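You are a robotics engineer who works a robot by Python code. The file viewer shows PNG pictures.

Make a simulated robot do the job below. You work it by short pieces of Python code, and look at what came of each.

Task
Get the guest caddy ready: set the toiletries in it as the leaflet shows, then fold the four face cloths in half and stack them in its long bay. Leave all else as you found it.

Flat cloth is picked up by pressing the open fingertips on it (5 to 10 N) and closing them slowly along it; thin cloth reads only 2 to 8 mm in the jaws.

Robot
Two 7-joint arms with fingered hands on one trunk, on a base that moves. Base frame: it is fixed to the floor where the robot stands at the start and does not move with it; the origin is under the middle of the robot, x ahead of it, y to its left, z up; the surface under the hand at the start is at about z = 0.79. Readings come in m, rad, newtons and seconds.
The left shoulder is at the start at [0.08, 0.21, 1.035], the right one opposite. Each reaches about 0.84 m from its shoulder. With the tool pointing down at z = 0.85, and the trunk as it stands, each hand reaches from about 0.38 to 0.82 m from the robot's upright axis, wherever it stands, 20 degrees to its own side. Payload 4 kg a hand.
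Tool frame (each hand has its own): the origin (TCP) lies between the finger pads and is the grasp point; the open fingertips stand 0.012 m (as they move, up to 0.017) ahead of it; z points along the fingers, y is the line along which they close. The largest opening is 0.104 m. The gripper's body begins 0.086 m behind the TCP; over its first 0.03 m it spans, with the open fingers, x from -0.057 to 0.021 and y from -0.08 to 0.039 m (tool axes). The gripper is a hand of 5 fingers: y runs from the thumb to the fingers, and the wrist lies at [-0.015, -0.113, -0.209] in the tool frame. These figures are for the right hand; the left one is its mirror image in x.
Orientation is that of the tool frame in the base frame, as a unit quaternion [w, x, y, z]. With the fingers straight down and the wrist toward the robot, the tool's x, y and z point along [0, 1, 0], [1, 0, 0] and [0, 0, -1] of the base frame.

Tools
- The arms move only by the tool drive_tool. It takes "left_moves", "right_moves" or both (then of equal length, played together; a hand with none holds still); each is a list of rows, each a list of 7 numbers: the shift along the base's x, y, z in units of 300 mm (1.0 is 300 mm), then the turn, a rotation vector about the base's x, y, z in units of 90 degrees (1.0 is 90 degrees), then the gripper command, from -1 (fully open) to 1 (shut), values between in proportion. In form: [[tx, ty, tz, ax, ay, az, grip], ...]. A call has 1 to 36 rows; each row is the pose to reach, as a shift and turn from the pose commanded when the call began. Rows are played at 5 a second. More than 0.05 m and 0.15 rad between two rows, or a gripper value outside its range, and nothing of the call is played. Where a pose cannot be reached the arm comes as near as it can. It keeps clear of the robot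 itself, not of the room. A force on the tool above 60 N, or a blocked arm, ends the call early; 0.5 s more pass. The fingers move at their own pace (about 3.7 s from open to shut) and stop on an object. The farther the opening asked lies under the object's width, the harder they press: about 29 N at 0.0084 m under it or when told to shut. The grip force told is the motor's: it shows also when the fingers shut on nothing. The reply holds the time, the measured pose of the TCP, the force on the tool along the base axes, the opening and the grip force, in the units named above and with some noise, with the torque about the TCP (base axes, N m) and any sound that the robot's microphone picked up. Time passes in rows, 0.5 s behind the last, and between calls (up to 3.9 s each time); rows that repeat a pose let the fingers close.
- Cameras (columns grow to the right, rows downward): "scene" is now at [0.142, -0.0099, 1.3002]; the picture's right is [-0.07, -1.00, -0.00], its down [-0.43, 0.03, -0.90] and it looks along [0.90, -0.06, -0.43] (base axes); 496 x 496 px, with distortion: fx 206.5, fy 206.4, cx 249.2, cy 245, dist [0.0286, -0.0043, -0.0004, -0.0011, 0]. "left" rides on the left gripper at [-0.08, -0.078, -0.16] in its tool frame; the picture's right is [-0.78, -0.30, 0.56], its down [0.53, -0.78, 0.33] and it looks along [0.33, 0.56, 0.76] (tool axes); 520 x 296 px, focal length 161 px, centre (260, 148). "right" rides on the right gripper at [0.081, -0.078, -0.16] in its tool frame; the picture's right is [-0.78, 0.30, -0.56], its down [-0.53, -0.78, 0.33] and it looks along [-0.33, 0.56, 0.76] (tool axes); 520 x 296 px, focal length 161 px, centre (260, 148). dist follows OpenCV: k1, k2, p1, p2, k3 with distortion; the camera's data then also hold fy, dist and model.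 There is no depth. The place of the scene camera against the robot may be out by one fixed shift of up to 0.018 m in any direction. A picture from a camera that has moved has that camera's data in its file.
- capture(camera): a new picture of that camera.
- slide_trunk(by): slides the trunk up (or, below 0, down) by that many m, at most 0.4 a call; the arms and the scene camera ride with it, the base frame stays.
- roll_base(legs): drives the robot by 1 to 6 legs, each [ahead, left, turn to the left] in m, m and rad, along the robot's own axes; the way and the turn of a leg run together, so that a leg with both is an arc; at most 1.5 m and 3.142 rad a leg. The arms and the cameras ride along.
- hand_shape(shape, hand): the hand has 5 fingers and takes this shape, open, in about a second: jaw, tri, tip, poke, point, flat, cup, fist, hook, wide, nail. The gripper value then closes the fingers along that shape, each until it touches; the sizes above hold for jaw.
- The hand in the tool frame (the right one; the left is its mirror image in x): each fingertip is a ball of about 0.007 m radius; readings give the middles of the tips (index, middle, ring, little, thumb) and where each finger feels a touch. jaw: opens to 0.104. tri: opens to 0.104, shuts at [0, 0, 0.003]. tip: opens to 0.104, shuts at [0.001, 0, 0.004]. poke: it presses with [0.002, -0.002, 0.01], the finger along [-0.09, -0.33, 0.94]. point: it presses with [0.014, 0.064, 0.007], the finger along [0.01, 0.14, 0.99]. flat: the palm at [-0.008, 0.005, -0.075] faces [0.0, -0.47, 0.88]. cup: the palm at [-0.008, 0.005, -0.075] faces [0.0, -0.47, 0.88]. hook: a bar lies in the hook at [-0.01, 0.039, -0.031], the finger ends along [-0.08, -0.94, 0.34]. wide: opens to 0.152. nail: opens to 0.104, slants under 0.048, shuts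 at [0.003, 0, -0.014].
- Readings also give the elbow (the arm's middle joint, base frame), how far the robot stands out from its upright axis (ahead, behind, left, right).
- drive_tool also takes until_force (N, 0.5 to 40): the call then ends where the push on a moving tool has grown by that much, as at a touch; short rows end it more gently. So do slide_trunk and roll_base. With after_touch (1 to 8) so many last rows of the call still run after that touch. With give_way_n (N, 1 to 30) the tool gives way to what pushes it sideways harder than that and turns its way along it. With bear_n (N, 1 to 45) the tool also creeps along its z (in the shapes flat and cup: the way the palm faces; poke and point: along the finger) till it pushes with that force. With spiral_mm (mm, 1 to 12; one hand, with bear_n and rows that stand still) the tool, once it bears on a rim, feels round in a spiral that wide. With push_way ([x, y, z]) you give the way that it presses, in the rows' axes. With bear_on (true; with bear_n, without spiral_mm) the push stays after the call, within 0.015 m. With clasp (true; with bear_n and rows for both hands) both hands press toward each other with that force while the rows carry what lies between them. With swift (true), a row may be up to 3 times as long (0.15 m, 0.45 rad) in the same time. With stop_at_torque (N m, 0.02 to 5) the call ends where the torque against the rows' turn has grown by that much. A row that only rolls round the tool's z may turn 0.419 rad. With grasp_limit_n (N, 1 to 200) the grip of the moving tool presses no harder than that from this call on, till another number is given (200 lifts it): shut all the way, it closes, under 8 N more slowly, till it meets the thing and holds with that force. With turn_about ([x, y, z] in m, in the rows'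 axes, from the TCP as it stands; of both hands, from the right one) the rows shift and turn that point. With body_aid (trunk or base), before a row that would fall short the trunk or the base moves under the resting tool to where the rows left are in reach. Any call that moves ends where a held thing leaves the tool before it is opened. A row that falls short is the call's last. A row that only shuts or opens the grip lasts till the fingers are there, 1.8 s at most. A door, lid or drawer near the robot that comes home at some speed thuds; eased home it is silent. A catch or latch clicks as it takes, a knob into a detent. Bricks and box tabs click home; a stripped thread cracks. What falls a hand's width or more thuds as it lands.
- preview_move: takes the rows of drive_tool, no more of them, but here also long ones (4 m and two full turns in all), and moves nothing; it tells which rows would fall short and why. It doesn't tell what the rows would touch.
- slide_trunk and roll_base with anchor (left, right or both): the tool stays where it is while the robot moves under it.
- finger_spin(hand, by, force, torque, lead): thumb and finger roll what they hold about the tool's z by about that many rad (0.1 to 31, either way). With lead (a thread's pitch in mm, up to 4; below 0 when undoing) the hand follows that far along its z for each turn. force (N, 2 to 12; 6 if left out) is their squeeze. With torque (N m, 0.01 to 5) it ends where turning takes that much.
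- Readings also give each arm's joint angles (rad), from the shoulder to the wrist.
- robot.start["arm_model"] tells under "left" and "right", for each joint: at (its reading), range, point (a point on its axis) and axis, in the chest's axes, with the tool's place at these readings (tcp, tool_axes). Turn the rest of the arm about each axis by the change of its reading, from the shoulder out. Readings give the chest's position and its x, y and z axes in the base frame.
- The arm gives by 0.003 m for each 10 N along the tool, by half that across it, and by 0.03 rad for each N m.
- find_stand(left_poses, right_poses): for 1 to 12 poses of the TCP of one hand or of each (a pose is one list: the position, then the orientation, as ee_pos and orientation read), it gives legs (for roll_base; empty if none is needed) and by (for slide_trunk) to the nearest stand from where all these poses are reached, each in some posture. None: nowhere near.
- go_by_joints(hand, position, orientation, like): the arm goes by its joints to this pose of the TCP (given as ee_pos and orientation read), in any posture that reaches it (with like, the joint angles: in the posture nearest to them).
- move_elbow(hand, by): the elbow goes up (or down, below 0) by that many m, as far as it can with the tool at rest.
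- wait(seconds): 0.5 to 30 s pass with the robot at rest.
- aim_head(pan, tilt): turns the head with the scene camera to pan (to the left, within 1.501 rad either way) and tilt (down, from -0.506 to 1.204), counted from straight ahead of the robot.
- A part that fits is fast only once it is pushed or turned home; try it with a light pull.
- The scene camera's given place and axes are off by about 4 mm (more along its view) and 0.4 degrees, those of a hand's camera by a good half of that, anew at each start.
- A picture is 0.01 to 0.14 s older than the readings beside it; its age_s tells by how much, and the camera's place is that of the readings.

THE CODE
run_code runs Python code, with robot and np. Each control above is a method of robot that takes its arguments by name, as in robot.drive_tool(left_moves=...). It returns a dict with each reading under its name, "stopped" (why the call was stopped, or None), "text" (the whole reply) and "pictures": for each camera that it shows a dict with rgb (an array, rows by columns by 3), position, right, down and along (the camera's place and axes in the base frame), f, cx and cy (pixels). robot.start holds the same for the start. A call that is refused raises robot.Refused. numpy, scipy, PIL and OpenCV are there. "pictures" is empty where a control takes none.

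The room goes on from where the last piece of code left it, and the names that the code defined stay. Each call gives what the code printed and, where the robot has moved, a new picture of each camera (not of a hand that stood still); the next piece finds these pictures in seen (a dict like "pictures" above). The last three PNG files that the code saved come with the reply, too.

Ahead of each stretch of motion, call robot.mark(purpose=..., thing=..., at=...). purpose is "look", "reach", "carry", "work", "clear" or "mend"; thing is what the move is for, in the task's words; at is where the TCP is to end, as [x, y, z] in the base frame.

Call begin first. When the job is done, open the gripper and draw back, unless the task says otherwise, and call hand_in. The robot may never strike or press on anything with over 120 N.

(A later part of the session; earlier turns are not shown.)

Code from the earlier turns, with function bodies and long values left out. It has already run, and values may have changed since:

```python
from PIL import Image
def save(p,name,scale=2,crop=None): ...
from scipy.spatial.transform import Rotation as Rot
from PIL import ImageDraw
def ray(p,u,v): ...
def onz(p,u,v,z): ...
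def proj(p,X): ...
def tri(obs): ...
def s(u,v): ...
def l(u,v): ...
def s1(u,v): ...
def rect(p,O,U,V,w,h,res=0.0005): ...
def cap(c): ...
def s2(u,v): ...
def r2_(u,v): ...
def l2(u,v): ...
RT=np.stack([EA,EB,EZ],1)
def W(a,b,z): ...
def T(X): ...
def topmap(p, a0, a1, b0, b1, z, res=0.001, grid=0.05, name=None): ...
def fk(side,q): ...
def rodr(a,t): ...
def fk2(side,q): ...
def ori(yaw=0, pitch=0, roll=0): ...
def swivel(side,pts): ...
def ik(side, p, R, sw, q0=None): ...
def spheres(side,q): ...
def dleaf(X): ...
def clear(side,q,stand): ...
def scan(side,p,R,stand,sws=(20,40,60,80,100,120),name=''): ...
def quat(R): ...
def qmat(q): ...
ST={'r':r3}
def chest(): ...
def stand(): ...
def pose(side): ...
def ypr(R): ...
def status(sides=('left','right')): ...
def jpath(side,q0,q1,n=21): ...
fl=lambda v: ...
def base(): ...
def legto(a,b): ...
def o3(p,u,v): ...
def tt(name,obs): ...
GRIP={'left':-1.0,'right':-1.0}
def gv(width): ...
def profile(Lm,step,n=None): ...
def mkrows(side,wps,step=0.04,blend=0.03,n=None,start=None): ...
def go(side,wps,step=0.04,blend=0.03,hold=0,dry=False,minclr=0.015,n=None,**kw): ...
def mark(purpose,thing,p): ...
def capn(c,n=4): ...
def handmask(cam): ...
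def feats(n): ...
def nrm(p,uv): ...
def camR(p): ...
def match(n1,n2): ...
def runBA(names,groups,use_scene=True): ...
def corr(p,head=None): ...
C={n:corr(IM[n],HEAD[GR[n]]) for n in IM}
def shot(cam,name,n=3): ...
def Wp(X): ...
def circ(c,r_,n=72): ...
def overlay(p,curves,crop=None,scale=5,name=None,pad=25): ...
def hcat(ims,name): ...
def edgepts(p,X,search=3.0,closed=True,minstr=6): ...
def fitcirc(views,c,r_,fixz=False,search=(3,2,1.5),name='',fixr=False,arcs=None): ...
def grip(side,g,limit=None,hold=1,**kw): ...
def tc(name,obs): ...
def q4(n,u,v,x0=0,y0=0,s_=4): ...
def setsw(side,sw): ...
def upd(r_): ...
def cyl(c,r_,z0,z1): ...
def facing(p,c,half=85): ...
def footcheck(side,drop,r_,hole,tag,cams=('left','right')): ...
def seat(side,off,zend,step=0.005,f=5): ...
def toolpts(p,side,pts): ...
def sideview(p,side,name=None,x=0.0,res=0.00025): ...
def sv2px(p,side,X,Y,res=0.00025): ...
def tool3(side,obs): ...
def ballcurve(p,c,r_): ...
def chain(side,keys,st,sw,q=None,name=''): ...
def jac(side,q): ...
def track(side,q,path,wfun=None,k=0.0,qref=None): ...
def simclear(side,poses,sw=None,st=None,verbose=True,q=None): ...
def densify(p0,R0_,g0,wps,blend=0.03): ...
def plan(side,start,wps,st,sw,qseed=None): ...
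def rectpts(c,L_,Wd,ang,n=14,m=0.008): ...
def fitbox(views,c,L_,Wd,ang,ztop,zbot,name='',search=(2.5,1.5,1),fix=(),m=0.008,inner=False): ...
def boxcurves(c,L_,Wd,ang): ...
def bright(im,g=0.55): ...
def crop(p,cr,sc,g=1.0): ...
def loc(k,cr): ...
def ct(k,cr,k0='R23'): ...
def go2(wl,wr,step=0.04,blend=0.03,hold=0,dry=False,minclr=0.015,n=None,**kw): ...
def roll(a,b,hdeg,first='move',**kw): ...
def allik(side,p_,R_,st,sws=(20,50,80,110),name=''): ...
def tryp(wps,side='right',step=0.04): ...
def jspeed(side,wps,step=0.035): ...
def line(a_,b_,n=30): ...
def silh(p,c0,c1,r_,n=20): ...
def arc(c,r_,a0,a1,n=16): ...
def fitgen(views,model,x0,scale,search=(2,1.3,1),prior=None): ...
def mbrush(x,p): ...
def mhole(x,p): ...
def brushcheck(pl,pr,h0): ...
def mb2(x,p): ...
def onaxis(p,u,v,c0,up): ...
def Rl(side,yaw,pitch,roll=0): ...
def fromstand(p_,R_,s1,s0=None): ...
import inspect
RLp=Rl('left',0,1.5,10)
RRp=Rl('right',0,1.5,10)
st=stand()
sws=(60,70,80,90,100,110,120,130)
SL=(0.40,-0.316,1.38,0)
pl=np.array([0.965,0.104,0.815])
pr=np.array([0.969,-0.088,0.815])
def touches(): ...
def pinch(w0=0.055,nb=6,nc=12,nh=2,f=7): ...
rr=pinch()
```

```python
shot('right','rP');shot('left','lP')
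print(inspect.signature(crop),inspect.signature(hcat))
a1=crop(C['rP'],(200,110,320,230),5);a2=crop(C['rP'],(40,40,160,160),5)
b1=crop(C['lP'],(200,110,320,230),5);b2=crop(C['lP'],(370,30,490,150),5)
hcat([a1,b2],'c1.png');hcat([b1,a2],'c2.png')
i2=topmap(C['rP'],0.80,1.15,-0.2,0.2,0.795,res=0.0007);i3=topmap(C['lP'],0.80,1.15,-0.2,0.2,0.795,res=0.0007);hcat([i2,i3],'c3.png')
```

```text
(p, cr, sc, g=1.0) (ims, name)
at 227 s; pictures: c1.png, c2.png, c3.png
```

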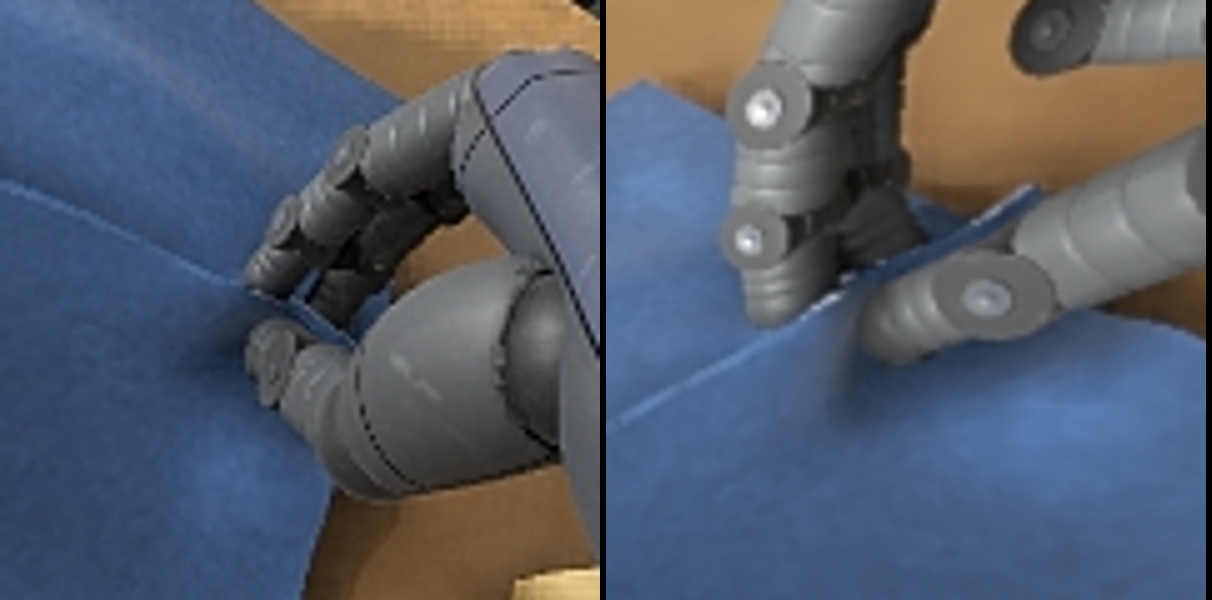

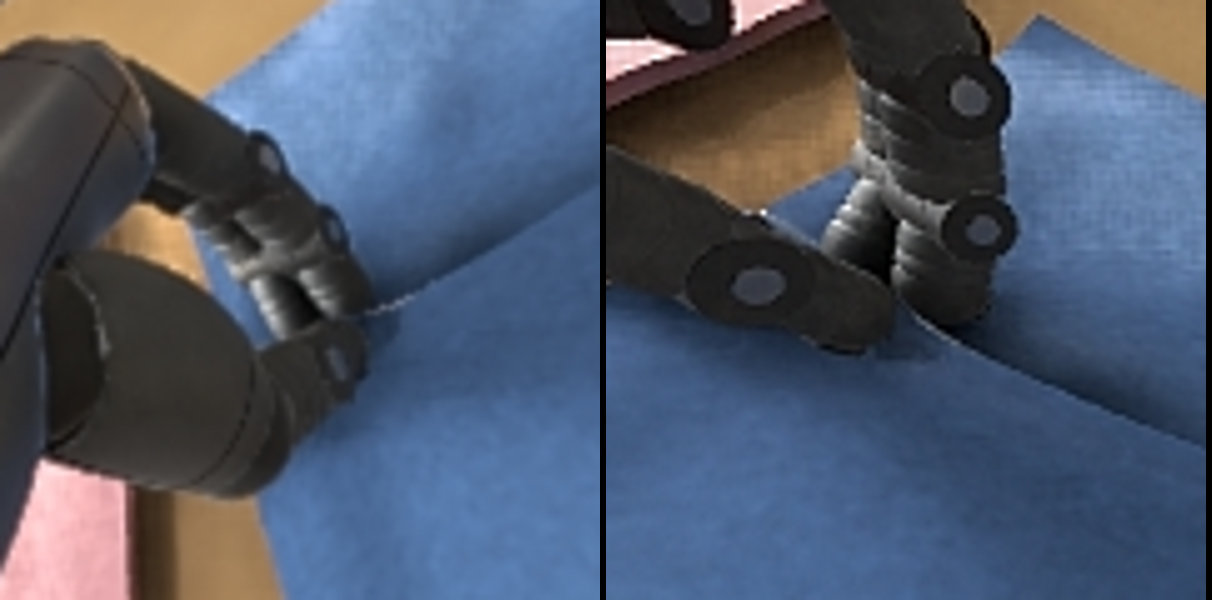

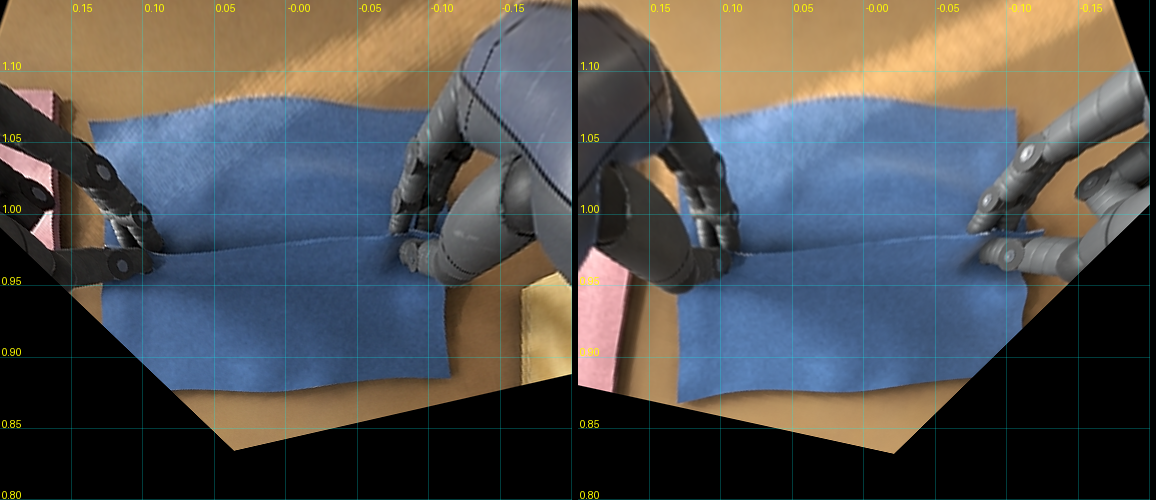

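```python
sws=(70,80,90,100,110,120)
for yw,rl_ in ((20,0),(0,10),(8,6)):
  print('yaw',yw,'roll',rl_)
  for side,b in (('right',-0.407),('left',-0.217)):
    for (a,z,pt) in ((0.80,0.97,-22),(0.78,0.90,-22),(0.78,0.90,-15),(0.83,0.86,-18),(0.88,0.815,-15),(0.88,0.815,-25)):
        scan(side,(a,b,z),Rl(side,yw,pt,rl_),SL,sws,'%.2f %.2f %d'%(a,z,pt))
```

```text
yaw 20 roll 0
0.80 0.97 -22 r 70:+63t 80:+63t 90:+63t 100:+63t 110:+63t 120:+63t q4=1.72
0.78 0.90 -22 r 70:+37c 80:+37c 90:+37c 100:+37c 110:+37c 120:+37c q4=1.62
0.78 0.90 -15 r 70:+16c 80:+16c 90:+16c 100:+16c 110:+16c 120:+16c q4=1.70
0.83 0.86 -18 r 70:+36f 80:+49w 90:+48w 100:+47w 110:+46w 120:+46w q4=1.38
0.88 0.81 -15 r 70:+26f 80:+41f 90:+55f 100:+68f 110:+78f 120:+81w q4=1.07
0.88 0.81 -25 r 70:+45f 80:+61f 90:+77f 100:+90f 110:+102f 120:+110f q4=0.90
0.80 0.97 -22 l 70:+63t 80:+63t 90:+63t 100:+63t 110:+63t 120:+63t q4=1.73
0.78 0.90 -22 l 70:+37c 80:+37c 90:+37c 100:+37c 110:+37c 120:+37c q4=1.62
0.78 0.90 -15 l 70:+16c 80:+16c 90:+16c 100:+16c 110:+16c 120:+16c q4=1.70
0.83 0.86 -18 l 70:+46f 80:+49w 90:+48w 100:+47w 110:+46w 120:+46w q4=1.39
0.88 0.81 -15 l 70:+48f 80:+58f 90:+67f 100:+75f 110:+80f 120:+81w q4=1.07
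0.88 0.81 -25 l 70:+69f 80:+81f 90:+92f 100:+99f 110:+107f 120:+113f q4=0.90
yaw 0 roll 10
0.80 0.97 -22 r 70:+59t 80:+59t 90:+59t 100:+59t 110:+59t 120:+59t q4=1.77
0.78 0.90 -22 r 70:+38w 80:+37w 90:+36w 100:+35w 110:+35w 120:+35w q4=1.66
0.78 0.90 -15 r 70:+19n 80:+18w 90:+18w 100:+17w 110:+17w 120:+18w q4=1.73
0.83 0.86 -18 r 70:+30f 80:+35w 90:+34w 100:+33w 110:+33w 120:+33w q4=1.42
0.88 0.81 -15 r 70:+18f 80:+33f 90:+48f 100:+59f 110:+69f 120:+69w q4=1.11
0.88 0.81 -25 r 70:+39f 80:+56f 90:+71f 100:+84f 110:+95f 120:+103f q4=0.96
0.80 0.97 -22 l 70:+59t 80:+59t 90:+59t 100:+59t 110:+59t 120:+59t q4=1.77
0.78 0.90 -22 l 70:+38w 80:+37w 90:+36w 100:+35w 110:+35w 120:+34w q4=1.66
0.78 0.90 -15 l 70:+19n 80:+19w 90:+18w 100:+17w 110:+17w 120:+18w q4=1.73
0.83 0.86 -18 l 70:+36w 80:+35w 90:+34w 100:+33w 110:+33w 120:+33w q4=1.42
0.88 0.81 -15 l 70:+40f 80:+50f 90:+58f 100:+64f 110:+69w 120:+69w q4=1.12
0.88 0.81 -25 l 70:+63f 80:+75f 90:+84f 100:+92f 110:+99f 120:+105f q4=0.97
yaw 8 roll 6
0.80 0.97 -22 r 70:+60t 80:+60t 90:+60t 100:+60t 110:+60t 120:+60t q4=1.74
0.78 0.90 -22 r 70:+43w 80:+42w 90:+41w 100:+40w 110:+39w 120:+39w q4=1.64
0.78 0.90 -15 r 70:+23w 80:+22w 90:+21w 100:+21w 110:+21w 120:+21w q4=1.71
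0.83 0.86 -18 r 70:+33f 80:+42w 90:+41w 100:+40w 110:+40w 120:+40w q4=1.40
0.88 0.81 -15 r 70:+22f 80:+37f 90:+52f 100:+64f 110:+74f 120:+76w q4=1.09
0.88 0.81 -25 r 70:+42f 80:+58f 90:+75f 100:+87f 110:+99f 120:+107f q4=0.93
0.80 0.97 -22 l 70:+60t 80:+60t 90:+60t 100:+60t 110:+60t 120:+60t q4=1.75
0.78 0.90 -22 l 70:+43w 80:+42w 90:+41w 100:+40w 110:+39w 120:+39w q4=1.64
0.78 0.90 -15 l 70:+23w 80:+22w 90:+21w 100:+21w 110:+20w 120:+21w q4=1.72
0.83 0.86 -18 l 70:+42f 80:+42w 90:+41w 100:+40w 110:+40w 120:+39w q4=1.41
0.88 0.81 -15 l 70:+44f 80:+54f 90:+64f 100:+70f 110:+75f 120:+75w q4=1.09
0.88 0.81 -25 l 70:+66f 80:+78f 90:+88f 100:+96f 110:+103f 120:+110f q4=0.93
at 227 s; pictures: none, as the robot has not moved
```

```python
RLl=Rl('left',0,-24,10);RRl=Rl('right',0,-24,10)
pl0,_=pose('left');pr0,_=pose('right')
mark('carry','blue face cloth',(0.86,-0.136,0.985))
rr=go2([((pl0[0],pl0[1],0.94),RLp,None),((0.86,0.051,0.985),RLl,None)],[((pr0[0],pr0[1],0.94),RRp,None),((0.86,-0.136,0.985),RRl,None)],step=0.02,blend=0.03)
```

```text
sim left sw end 93 min clr 0.213 thumb (row 15/16), end clr 0.213, err 0.000 q end [ 0.66  1.32 -1.91  1.57  1.16 -1.    1.17]
  sim right sw end 113 min clr 0.067 fore (row 0/16), end clr 0.110, err 0.000 q end [ 0.49  1.53 -2.13  1.54  1.35 -0.78  1.26]
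t 231.0 stand [ 0.403 -0.048  1.378 -0.868] stopped None
  left [0.8577 0.0487 0.9811] ypr [ -0.2 -24.2 -10.1] w 0.0034 ff 29.2 F [ 0.2  0.6 -1.1] sw 93 clr 0.211 thumb q [ 0.67  1.31 -1.92  1.58  1.15 -1.    1.18]
  right [ 0.8562 -0.1379  0.9797] ypr [ -0.2 -24.6  10. ] w 0.0031 ff 29.3 F [ 0.8 -0.6 -4.5] sw 112 clr 0.108 thumb q [ 0.5   1.51 -2.13  1.55  1.33 -0.79  1.27]
at 231 s; pictures: scene, right, left
```

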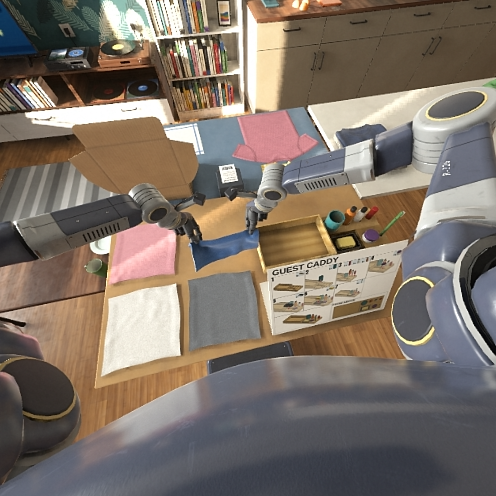

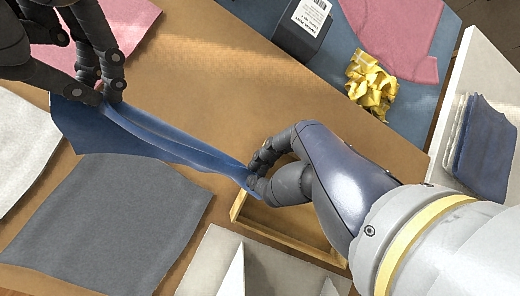

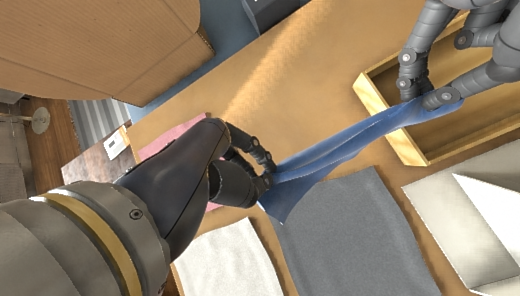

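```python
shot('right','rH');shot('left','lH');shot('scene','sH')
save(crop(C['rH'],(30,60,290,220),4,0.7),'c1.png') if False else None
crop(C['rH'],(30,60,290,220),4,0.7).save('c1.png')
crop(C['lH'],(230,70,490,240),4,0.7).save('c2.png')
crop(C['sH'],(170,200,290,290),8,0.8).save('c3.png')
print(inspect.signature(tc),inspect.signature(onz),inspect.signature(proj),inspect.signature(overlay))
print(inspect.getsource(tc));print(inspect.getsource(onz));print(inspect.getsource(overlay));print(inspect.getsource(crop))
print(ST['r']['left_fingertips'],ST['r']['right_fingertips'])
```

```text
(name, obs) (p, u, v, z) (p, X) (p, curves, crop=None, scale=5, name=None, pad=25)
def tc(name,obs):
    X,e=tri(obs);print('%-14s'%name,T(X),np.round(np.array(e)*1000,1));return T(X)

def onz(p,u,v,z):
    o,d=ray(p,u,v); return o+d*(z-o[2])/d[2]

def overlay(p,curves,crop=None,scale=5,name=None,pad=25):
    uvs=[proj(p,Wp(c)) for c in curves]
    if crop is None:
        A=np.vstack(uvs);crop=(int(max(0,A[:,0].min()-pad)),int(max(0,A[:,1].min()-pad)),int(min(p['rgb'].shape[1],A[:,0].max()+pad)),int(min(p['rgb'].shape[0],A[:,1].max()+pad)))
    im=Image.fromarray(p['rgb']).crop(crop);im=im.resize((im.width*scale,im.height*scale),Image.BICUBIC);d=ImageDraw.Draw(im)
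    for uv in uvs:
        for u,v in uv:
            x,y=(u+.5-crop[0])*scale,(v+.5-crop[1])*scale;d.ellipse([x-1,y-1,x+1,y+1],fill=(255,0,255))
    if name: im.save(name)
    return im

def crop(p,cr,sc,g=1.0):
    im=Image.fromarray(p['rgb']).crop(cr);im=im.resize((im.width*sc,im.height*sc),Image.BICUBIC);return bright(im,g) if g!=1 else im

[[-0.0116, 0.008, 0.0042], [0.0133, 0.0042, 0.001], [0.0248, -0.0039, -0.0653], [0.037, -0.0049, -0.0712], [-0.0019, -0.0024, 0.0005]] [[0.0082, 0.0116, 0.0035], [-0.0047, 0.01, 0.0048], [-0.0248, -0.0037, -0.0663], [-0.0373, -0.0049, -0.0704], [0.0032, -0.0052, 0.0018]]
at 232 s; pictures: c1.png, c2.png, c3.png
```

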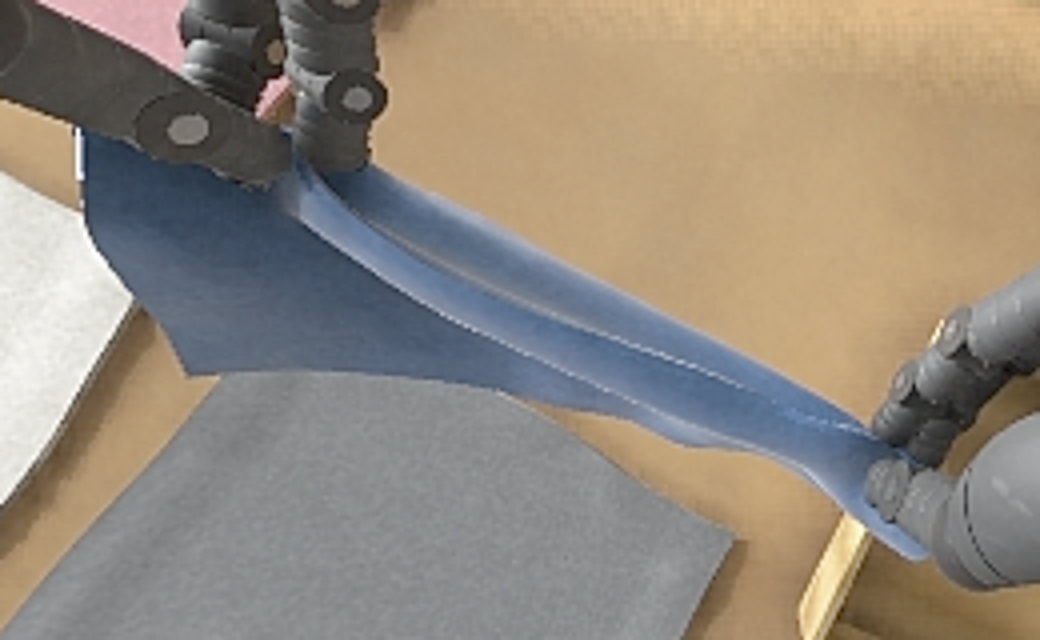

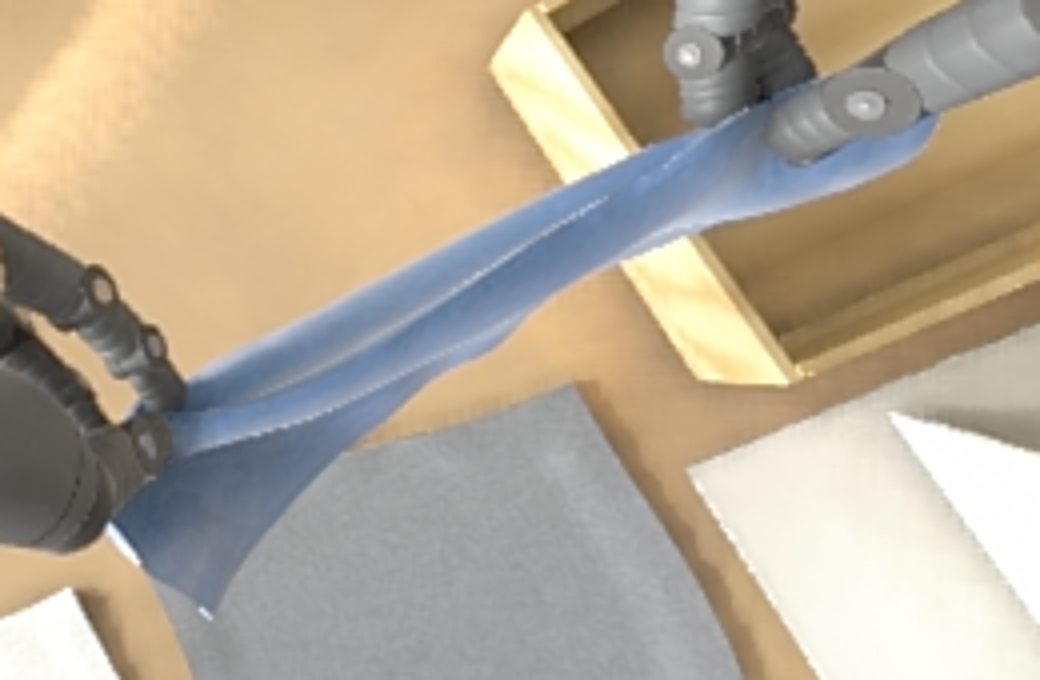

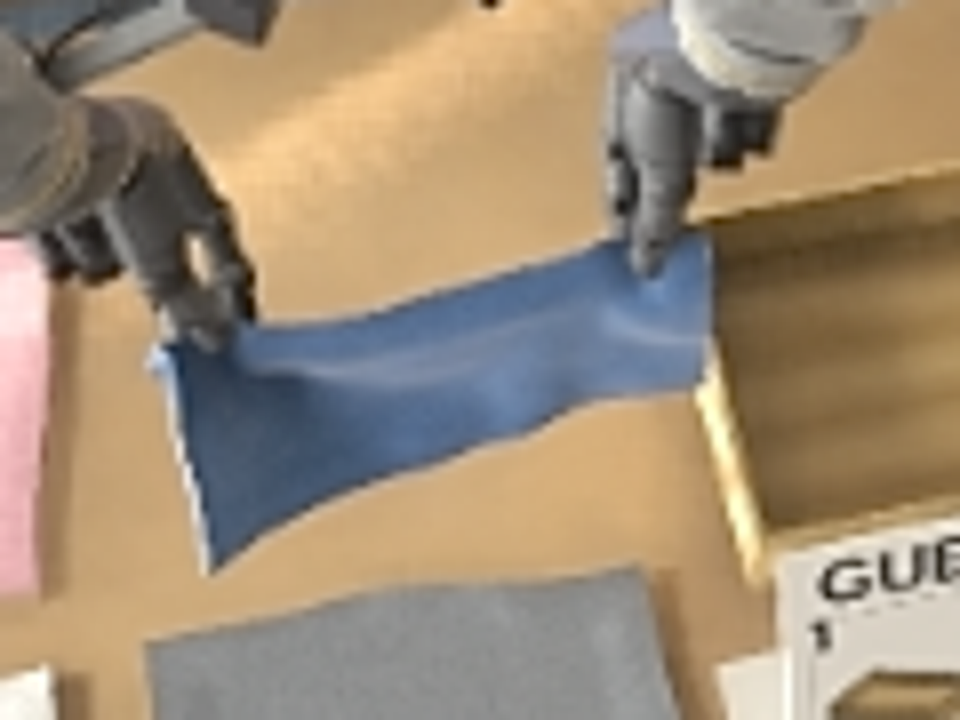

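```python
def px(box,sc,x,y): return (box[0]+x/sc-.5,box[1]+y/sc-.5)
try:
    tc('near-left',[(C['rH'],*px((30,60),4,188,376)),(C['lH'],*px((230,70),4,210,617)),(C['sH'],*px((170,200),8,214,573))])
except Exception as e: print(e)
def ona(p,u,v,a):
    o,d=ray(p,u,v);o=T(o);d=T(o*0+W(*o)+d)-o;return np.round(o+d*(a-o[0])/d[0],3)
for nm,x,y in (('bl',214,573),('bm',450,455),('br',700,385),('tr',708,238),('tl',160,350),('tm',430,295)):
    print(nm,[ona(C['sH'],*px((170,200),8,x,y),a) for a in (0.82,0.84,0.86)])
```

```text
near-left      [0.7817 0.0717 0.9064] [1.1 0.9 0.4]
bl [array([0.82 , 0.089, 0.813]), array([0.84 , 0.098, 0.764]), array([0.86 , 0.108, 0.715])]
bm [array([ 0.82 , -0.036,  0.895]), array([ 0.84 , -0.035,  0.851]), array([ 0.86 , -0.034,  0.807])]
br [array([ 0.82 , -0.152,  0.916]), array([ 0.84 , -0.158,  0.873]), array([ 0.86 , -0.164,  0.831])]
tr [array([ 0.82 , -0.151,  1.044]), array([ 0.84 , -0.157,  1.009]), array([ 0.86 , -0.163,  0.975])]
tl [array([0.82 , 0.057, 1.038]), array([0.84 , 0.065, 1.003]), array([0.86 , 0.072, 0.969])]
tm [array([ 0.82 , -0.044,  1.041]), array([ 0.84 , -0.043,  1.006]), array([ 0.86 , -0.042,  0.972])]
at 232 s; pictures: none, as the robot has not moved
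```

```python
def toolgrid(cam,side,x0,name,ys=(-0.09,0.09),zs=(-0.11,0.05),res=0.0003):
    p,R=pose(side)
    # picture of the tool plane x=x0: right = +y, down = +z
    Y,Z=np.meshgrid(np.arange(ys[0],ys[1],res),np.arange(zs[0],zs[1],res))
    P=p+np.stack([np.full(Y.shape,x0),Y,Z],-1).reshape(-1,3)@R.T
    uv=proj(cam,Wp(P)).reshape(*Y.shape,2).astype(np.float32)
    import cv2
    im=Image.fromarray(cv2.remap(cam['rgb'],uv[...,0],uv[...,1],cv2.INTER_CUBIC));im=bright(im,0.7);d=ImageDraw.Draw(im,'RGBA')
    for y in np.arange(ys[0]+0.01,ys[1],0.02):
        x=(y-ys[0])/res;d.line([(x,0),(x,im.height)],fill=(0,255,255,70));d.text((x+2,2),'%.0f'%(y*1000),fill=(255,0,0,255))
    for z in np.arange(zs[0]+0.01,zs[1],0.02):
        x=(z-zs[0])/res;d.line([(0,x),(im.width,x)],fill=(0,255,255,70));d.text((2,x-11),'%.0f'%(z*1000),fill=(255,0,0,255))
    if name: im.save(name)
    return im
hcat([toolgrid(C['rH'],'left',-0.01,None),toolgrid(C['lH'],'right',0.008,None)],'c1.png')
hcat([toolgrid(C['rH'],'right',0.008,None),toolgrid(C['lH'],'left',-0.01,None)],'c2.png')
```

```text
at 232 s; pictures: c1.png, c2.png
```

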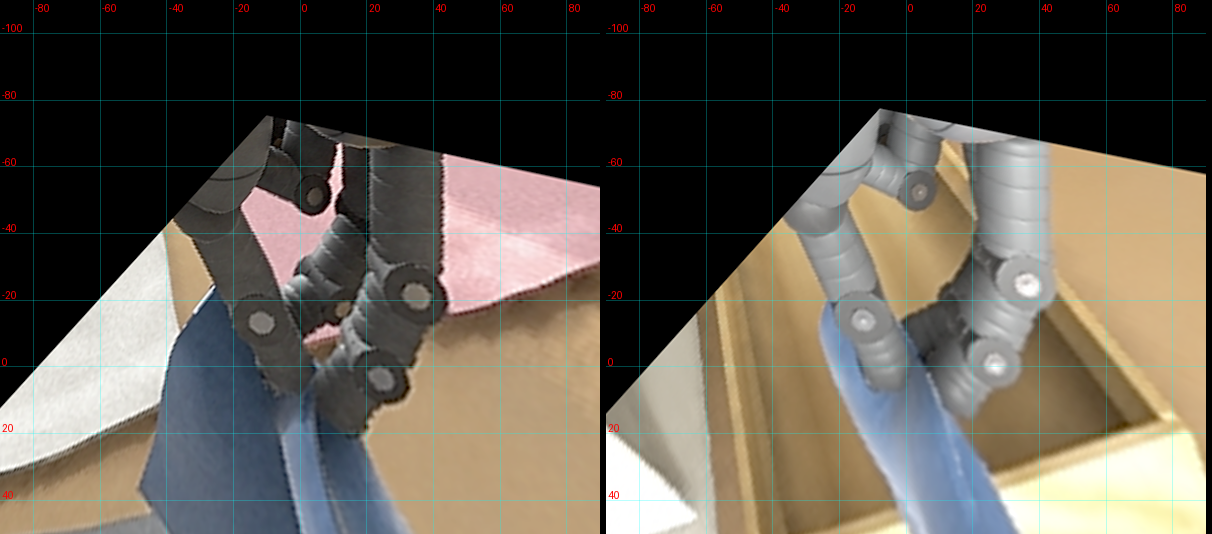

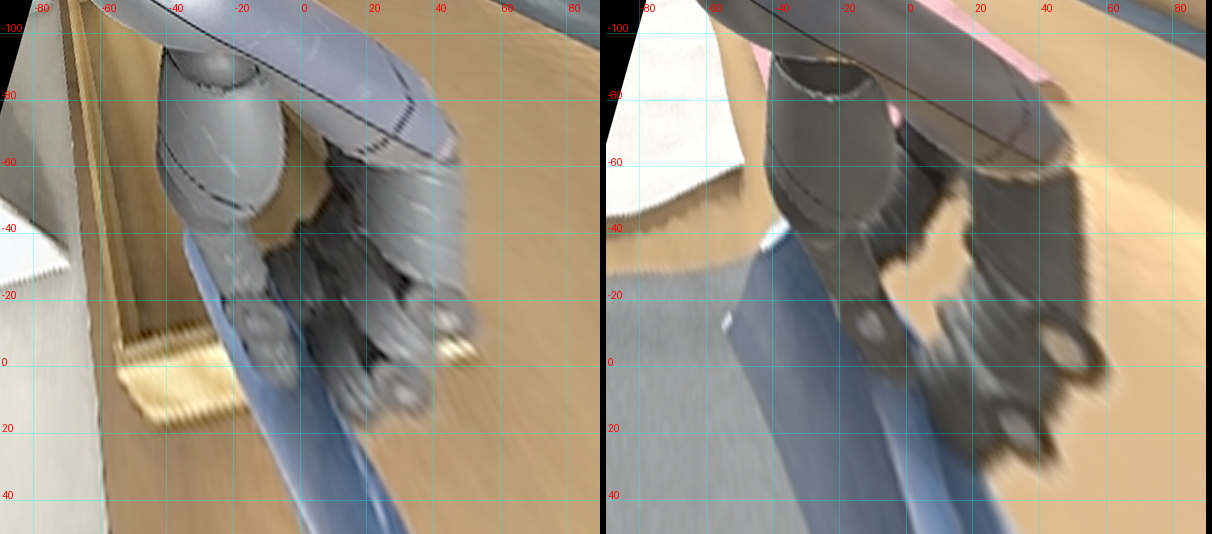

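```python
mark('carry','blue face cloth',(0.856,-0.405,0.98))
rr=roll(0.402,-0.315,-0.87)
shot('right','rL');shot('left','lL');shot('scene','sL')
i2=topmap(C['rL'],0.72,1.0,-0.55,-0.10,0.845,res=0.0005);i3=topmap(C['lL'],0.72,1.0,-0.55,-0.10,0.845,res=0.0005);i2.save('c1.png');i3.save('c2.png')
```

```text
t 234.7 stand [ 0.402 -0.311  1.378 -0.868] stopped None
  left [ 0.8572 -0.2134  0.9812] ypr [ -0.2 -24.2 -10. ] w 0.0034 ff 28.9 F [ 1.8  1.4 -0.8] sw 93 clr 0.107 thumb q [ 0.67  1.31 -1.92  1.58  1.15 -1.    1.18]
  right [ 0.8558 -0.4     0.9795] ypr [ -0.2 -24.6  10. ] w 0.0034 ff 28.8 F [ 0.8  0.  -2.2] sw 112 clr 0.107 thumb q [ 0.5   1.51 -2.13  1.55  1.33 -0.79  1.27]
at 235 s; pictures: scene, right, left, c1.png, c2.png
```

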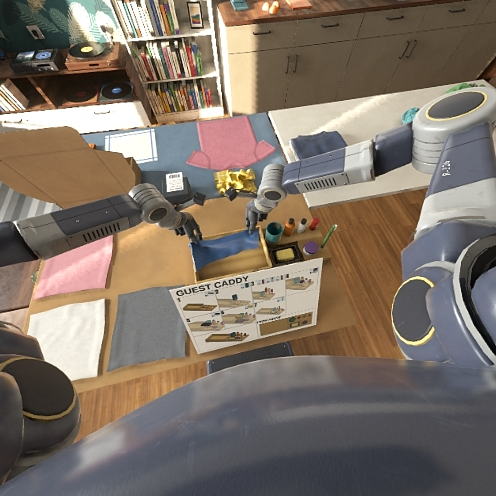

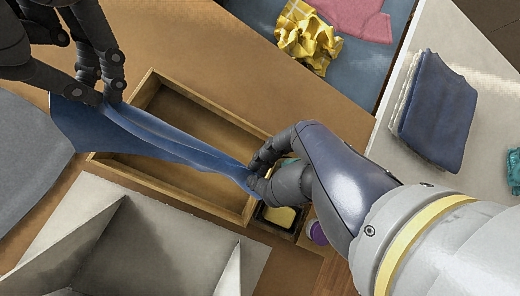

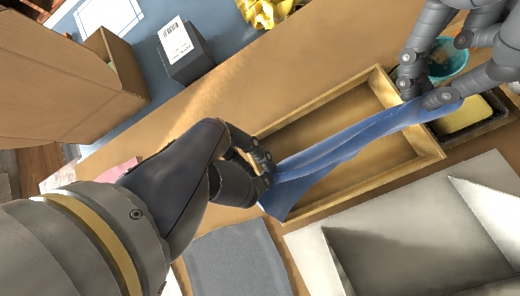

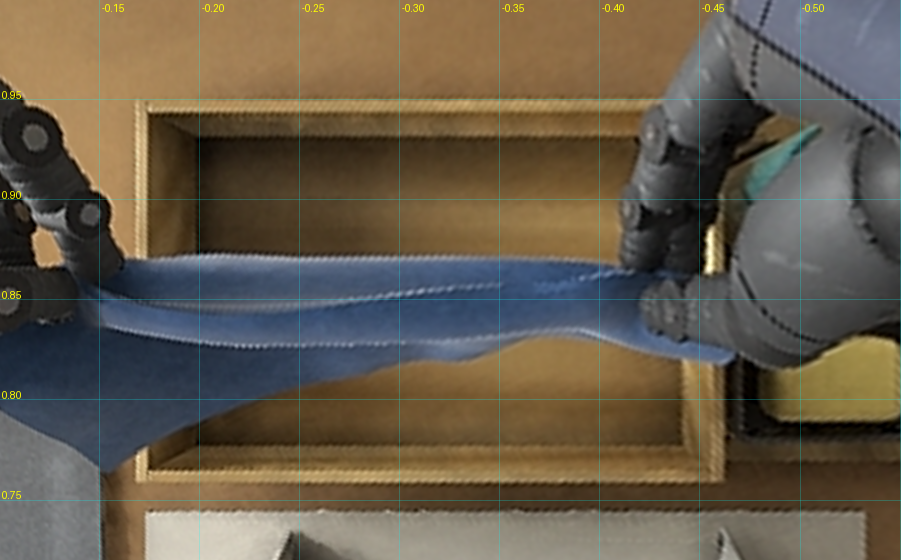

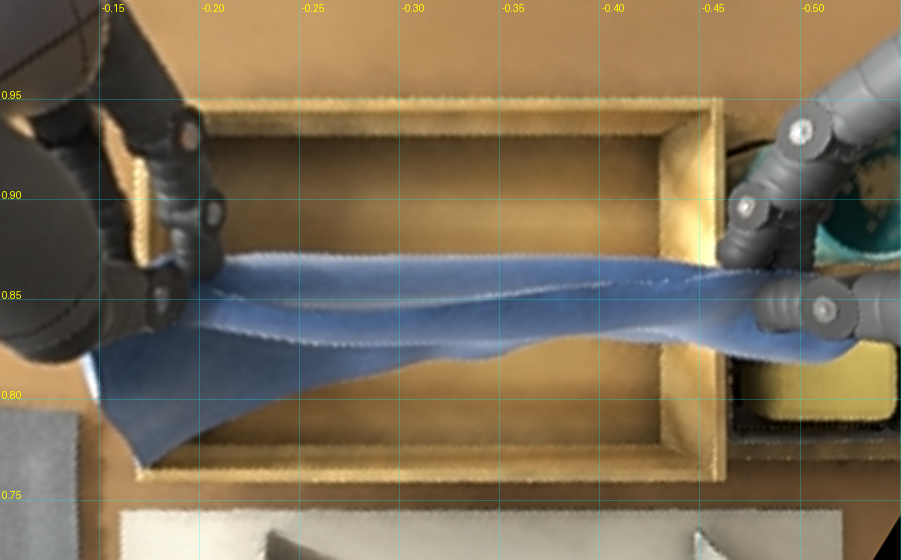

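```python
def laypath(side,b,a0=0.795,a1=0.884,dz=0.0,zend=0.836):
    Rr=lambda pt:Rl(side,0,pt,10)
    return [((a0,b,0.94+dz),Rr(-24),None),((a0+0.003,b,0.903+dz),Rr(-24),None),((a0+0.037,b,0.873+dz),Rr(-22),None),((a0+0.067,b,max(0.850+dz,zend+0.01)),Rr(-18),None),((a1,b,zend),Rr(-15),None)]
mark('carry','blue face cloth',(0.884,-0.4095,0.836))
rr=go2(laypath('left',-0.2195),laypath('right',-0.4095),step=0.015,blend=0.015)
```

```text
sim left sw end 92 min clr 0.054 wrist (row 9/17), end clr 0.071, err 0.000 q end [ 0.55  1.   -2.07  1.2   0.74 -0.66  1.3 ]
  sim right sw end 111 min clr 0.053 wrist (row 9/17), end clr 0.071, err 0.000 q end [ 0.42  1.15 -2.27  1.18  0.85 -0.51  1.48]
t 238.7 stand [ 0.403 -0.309  1.378 -0.85 ] stopped None
  left [ 0.8839 -0.2177  0.8356] ypr [  0.1 -15.2 -10.3] w 0.0034 ff 28.8 F [-0.6 -0.9  0.2] sw 91 clr 0.071 fore q [ 0.57  1.   -2.06  1.22  0.73 -0.66  1.3 ]
  right [ 0.8845 -0.4079  0.8362] ypr [ -0.  -15.    9.6] w 0.0029 ff 13.4 F [-0.7  0.1 -2.6] sw 105 clr 0.071 wrist q [ 0.46  1.12 -2.21  1.2   0.82 -0.57  1.42]
   {'right_touch': [None, None, None, [-0.0532, 0.0129, -0.0684], None]}
at 239 s; pictures: scene, right, left
```

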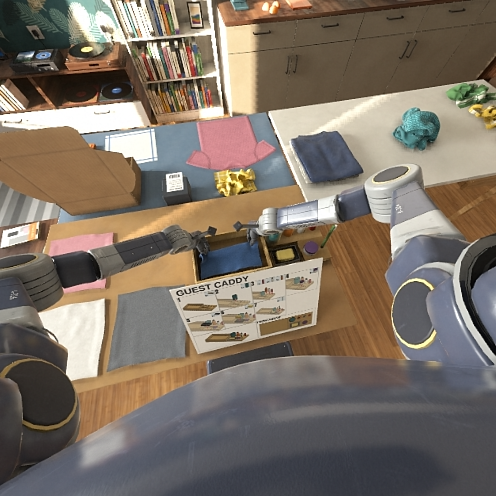

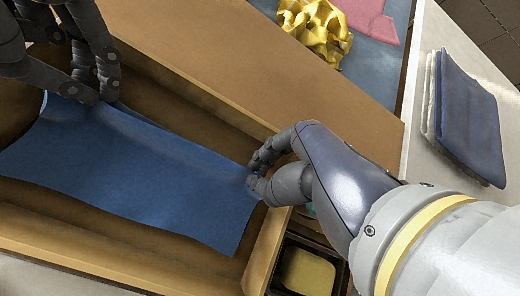

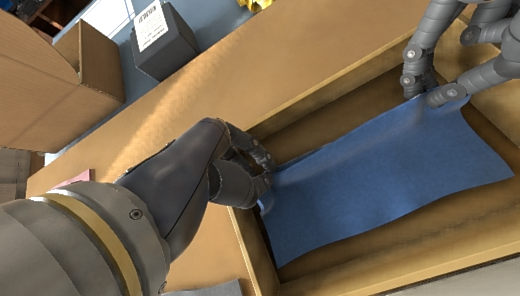

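```python
shot('right','rM');shot('left','lM');shot('scene','sM')
i2=topmap(C['rM'],0.74,0.98,-0.50,-0.14,0.803,res=0.0006);i3=topmap(C['lM'],0.74,0.98,-0.50,-0.14,0.803,res=0.0006);hcat([i2,i3],'c1.png')
crop(C['lM'],(360,0,520,130),6,0.7).save('c2.png')
hcat([crop(C['sL'],(230,190,350,280),5),crop(C['sM'],(230,190,350,280),5)],'c3.png')
p,R=pose('right');print(p+R@np.array([-0.0532, 0.0129, -0.0684]))
print(robot.wait.__doc__)
print({k:v for k,v in ST['r'].items() if k.startswith('right')})
```

```text
[ 0.9121 -0.4718  0.8894]
None
{'right_ee_pos': [0.7322, -0.6423, 0.8362], 'right_orientation': [-0.154, 0.798, 0.582, -0.011], 'right_contact_force': [-0.6, 0.3, -2.6], 'right_ft_torque': [0.03, -0.39, -0.14], 'right_width': 0.0029, 'right_finger_force': 13.4, 'right_shape': 'tri', 'right_fingertips': [[0.0089, 0.0121, 0.0035], [-0.0047, 0.01, 0.0048], [-0.0248, -0.0037, -0.0663], [-0.0375, -0.0049, -0.0711], [0.0032, -0.0052, 0.0018]], 'right_touch': [None, None, None, [-0.0532, 0.0129, -0.0684], None], 'right_joint angles': [0.457, 1.115, -2.206, 1.196, 0.815, -0.567, 1.417], 'right_elbow': [0.496, -0.835, 1.257], "right joints allow a turn about the tool's z of": [1.571, -0.349]}
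at 239 s; pictures: c1.png, c2.png, c3.png
```

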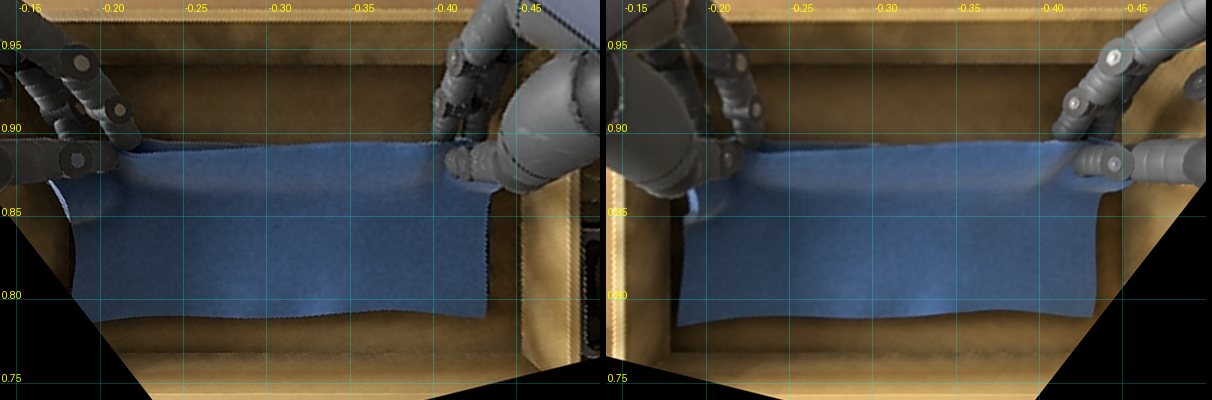

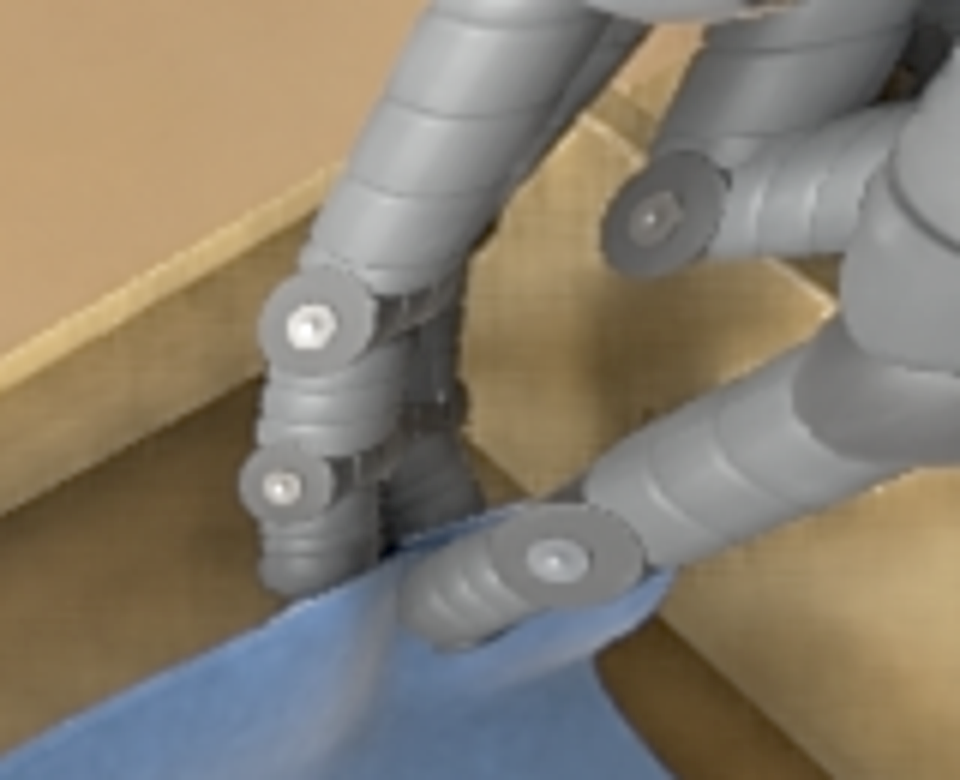

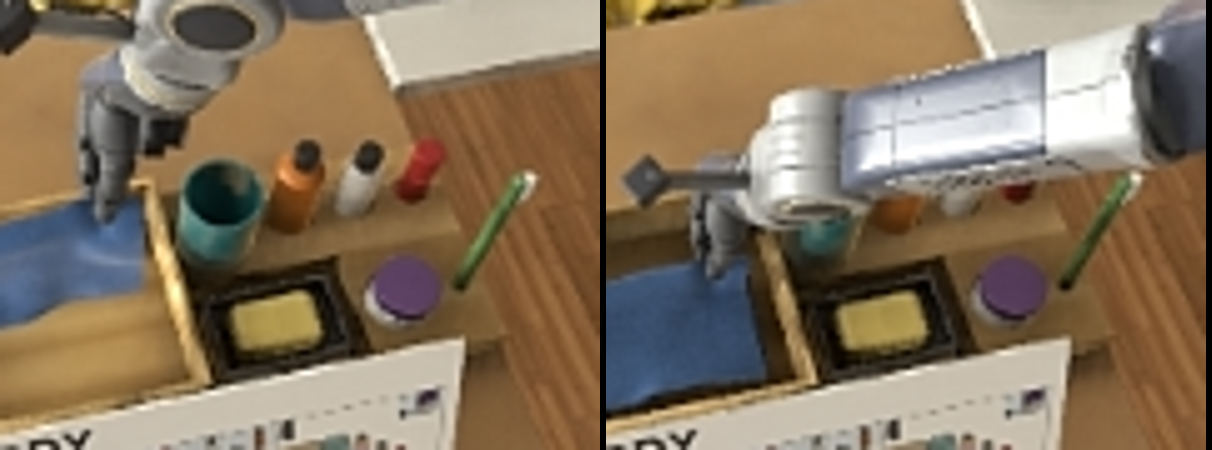

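```python
def relpath(side,b,z0,db=0.0,a0=0.884):
    Rr=lambda pt:Rl(side,0,pt,10)
    return [((a0+0.001,b+db,z0+0.007),Rr(-15),gv(0.024)),((a0+0.02,b+db,z0+0.04),Rr(-13),gv(0.036)),((0.93,b+db,0.97),Rr(-5),gv(0.055))]
def release(z0,bl,br,dbr=0.003,a0=0.884,zend=0.97):
    # rows: open while barely rising, then draw up and forward in one flow
    out={}
    for side,b,db in (('left',bl,0.0),('right',br,dbr)):
        p0,R0=pose(side);Rr=lambda pt:Rl(side,0,pt,10)
        keys=[(0,p0,R0,1.0),(4,np.array([p0[0]+0.001,p0[1]+db,p0[2]+0.007]),R0,gv(0.022)),(5,np.array([p0[0]+0.003,p0[1]+db,p0[2]+0.011]),R0,gv(0.027)),
              (8,np.array([p0[0]+0.02,p0[1]+db,p0[2]+0.04]),Rr(-13),gv(0.04)),(11,np.array([p0[0]+0.05,p0[1]+db,zend-0.02]),Rr(-4),gv(0.052)),(13,np.array([p0[0]+0.06,p0[1]+db,zend]),Rr(0),gv(0.055))]
        t=[k[0] for k in keys];X=np.array([np.r_[k[1],Rot.from_matrix(k[2]@R0.T).as_rotvec(),k[3]] for k in keys])
        Y=np.stack([np.interp(np.arange(1,t[-1]+1),t,X[:,j]) for j in range(7)],1)
        rows=[fl(np.r_[RT@(y[:3]-p0)/0.3,RT@y[3:6]/(np.pi/2),y[6]]) for y in Y]
        c=simclear(side,[(y[:3],Rot.from_rotvec(y[3:6]).as_matrix()@R0) for y in Y]);assert c>0.02
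        out[side+'_moves']=rows
    pv=robot.preview_move(**out);assert 'would fall short' not in pv['text'],pv['text']
    rr=upd(robot.drive_tool(**out));GRIP['left']=GRIP['right']=gv(0.055);status();return rr
mark('clear','blue face cloth',(0.944,-0.405,0.97))
rr=release(0.836,-0.2195,-0.4095)
shot('right','rN');shot('left','lN');shot('scene','sN')
i2=topmap(C['rN'],0.74,0.98,-0.50,-0.14,0.803,res=0.0006);i3=topmap(C['lN'],0.74,0.98,-0.50,-0.14,0.803,res=0.0006);hcat([i2,i3],'c1.png')
crop(C['sN'],(180,190,350,300),6).save('c2.png')
```

```text
sim left sw end 89 min clr 0.072 fore (row 0/13), end clr 0.116, err 0.000 q end [ 0.65  1.19 -1.95  1.51  0.54 -0.82  1.44]
  sim right sw end 102 min clr 0.072 wrist (row 0/13), end clr 0.116, err 0.000 q end [ 0.57  1.32 -2.07  1.49  0.59 -0.72  1.59]
t 242.0 stand [ 0.402 -0.309  1.378 -0.85 ] stopped None
  left [ 0.9435 -0.2178  0.9708] ypr [-0.1  0.2 -9.7] w 0.0543 ff 0.1 F [ 0.7 -0.6 -1. ] sw 90 clr 0.117 wrist q [ 0.66  1.2  -1.95  1.53  0.53 -0.82  1.44]
  right [ 0.9442 -0.4049  0.9704] ypr [ 0.1 -0.1 10.4] w 0.0536 ff 0.1 F [-0.2 -0.7 -2.4] sw 102 clr 0.117 wrist q [ 0.57  1.33 -2.07  1.5   0.58 -0.71  1.59]
at 242 s; pictures: scene, right, left, c1.png, c2.png
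```

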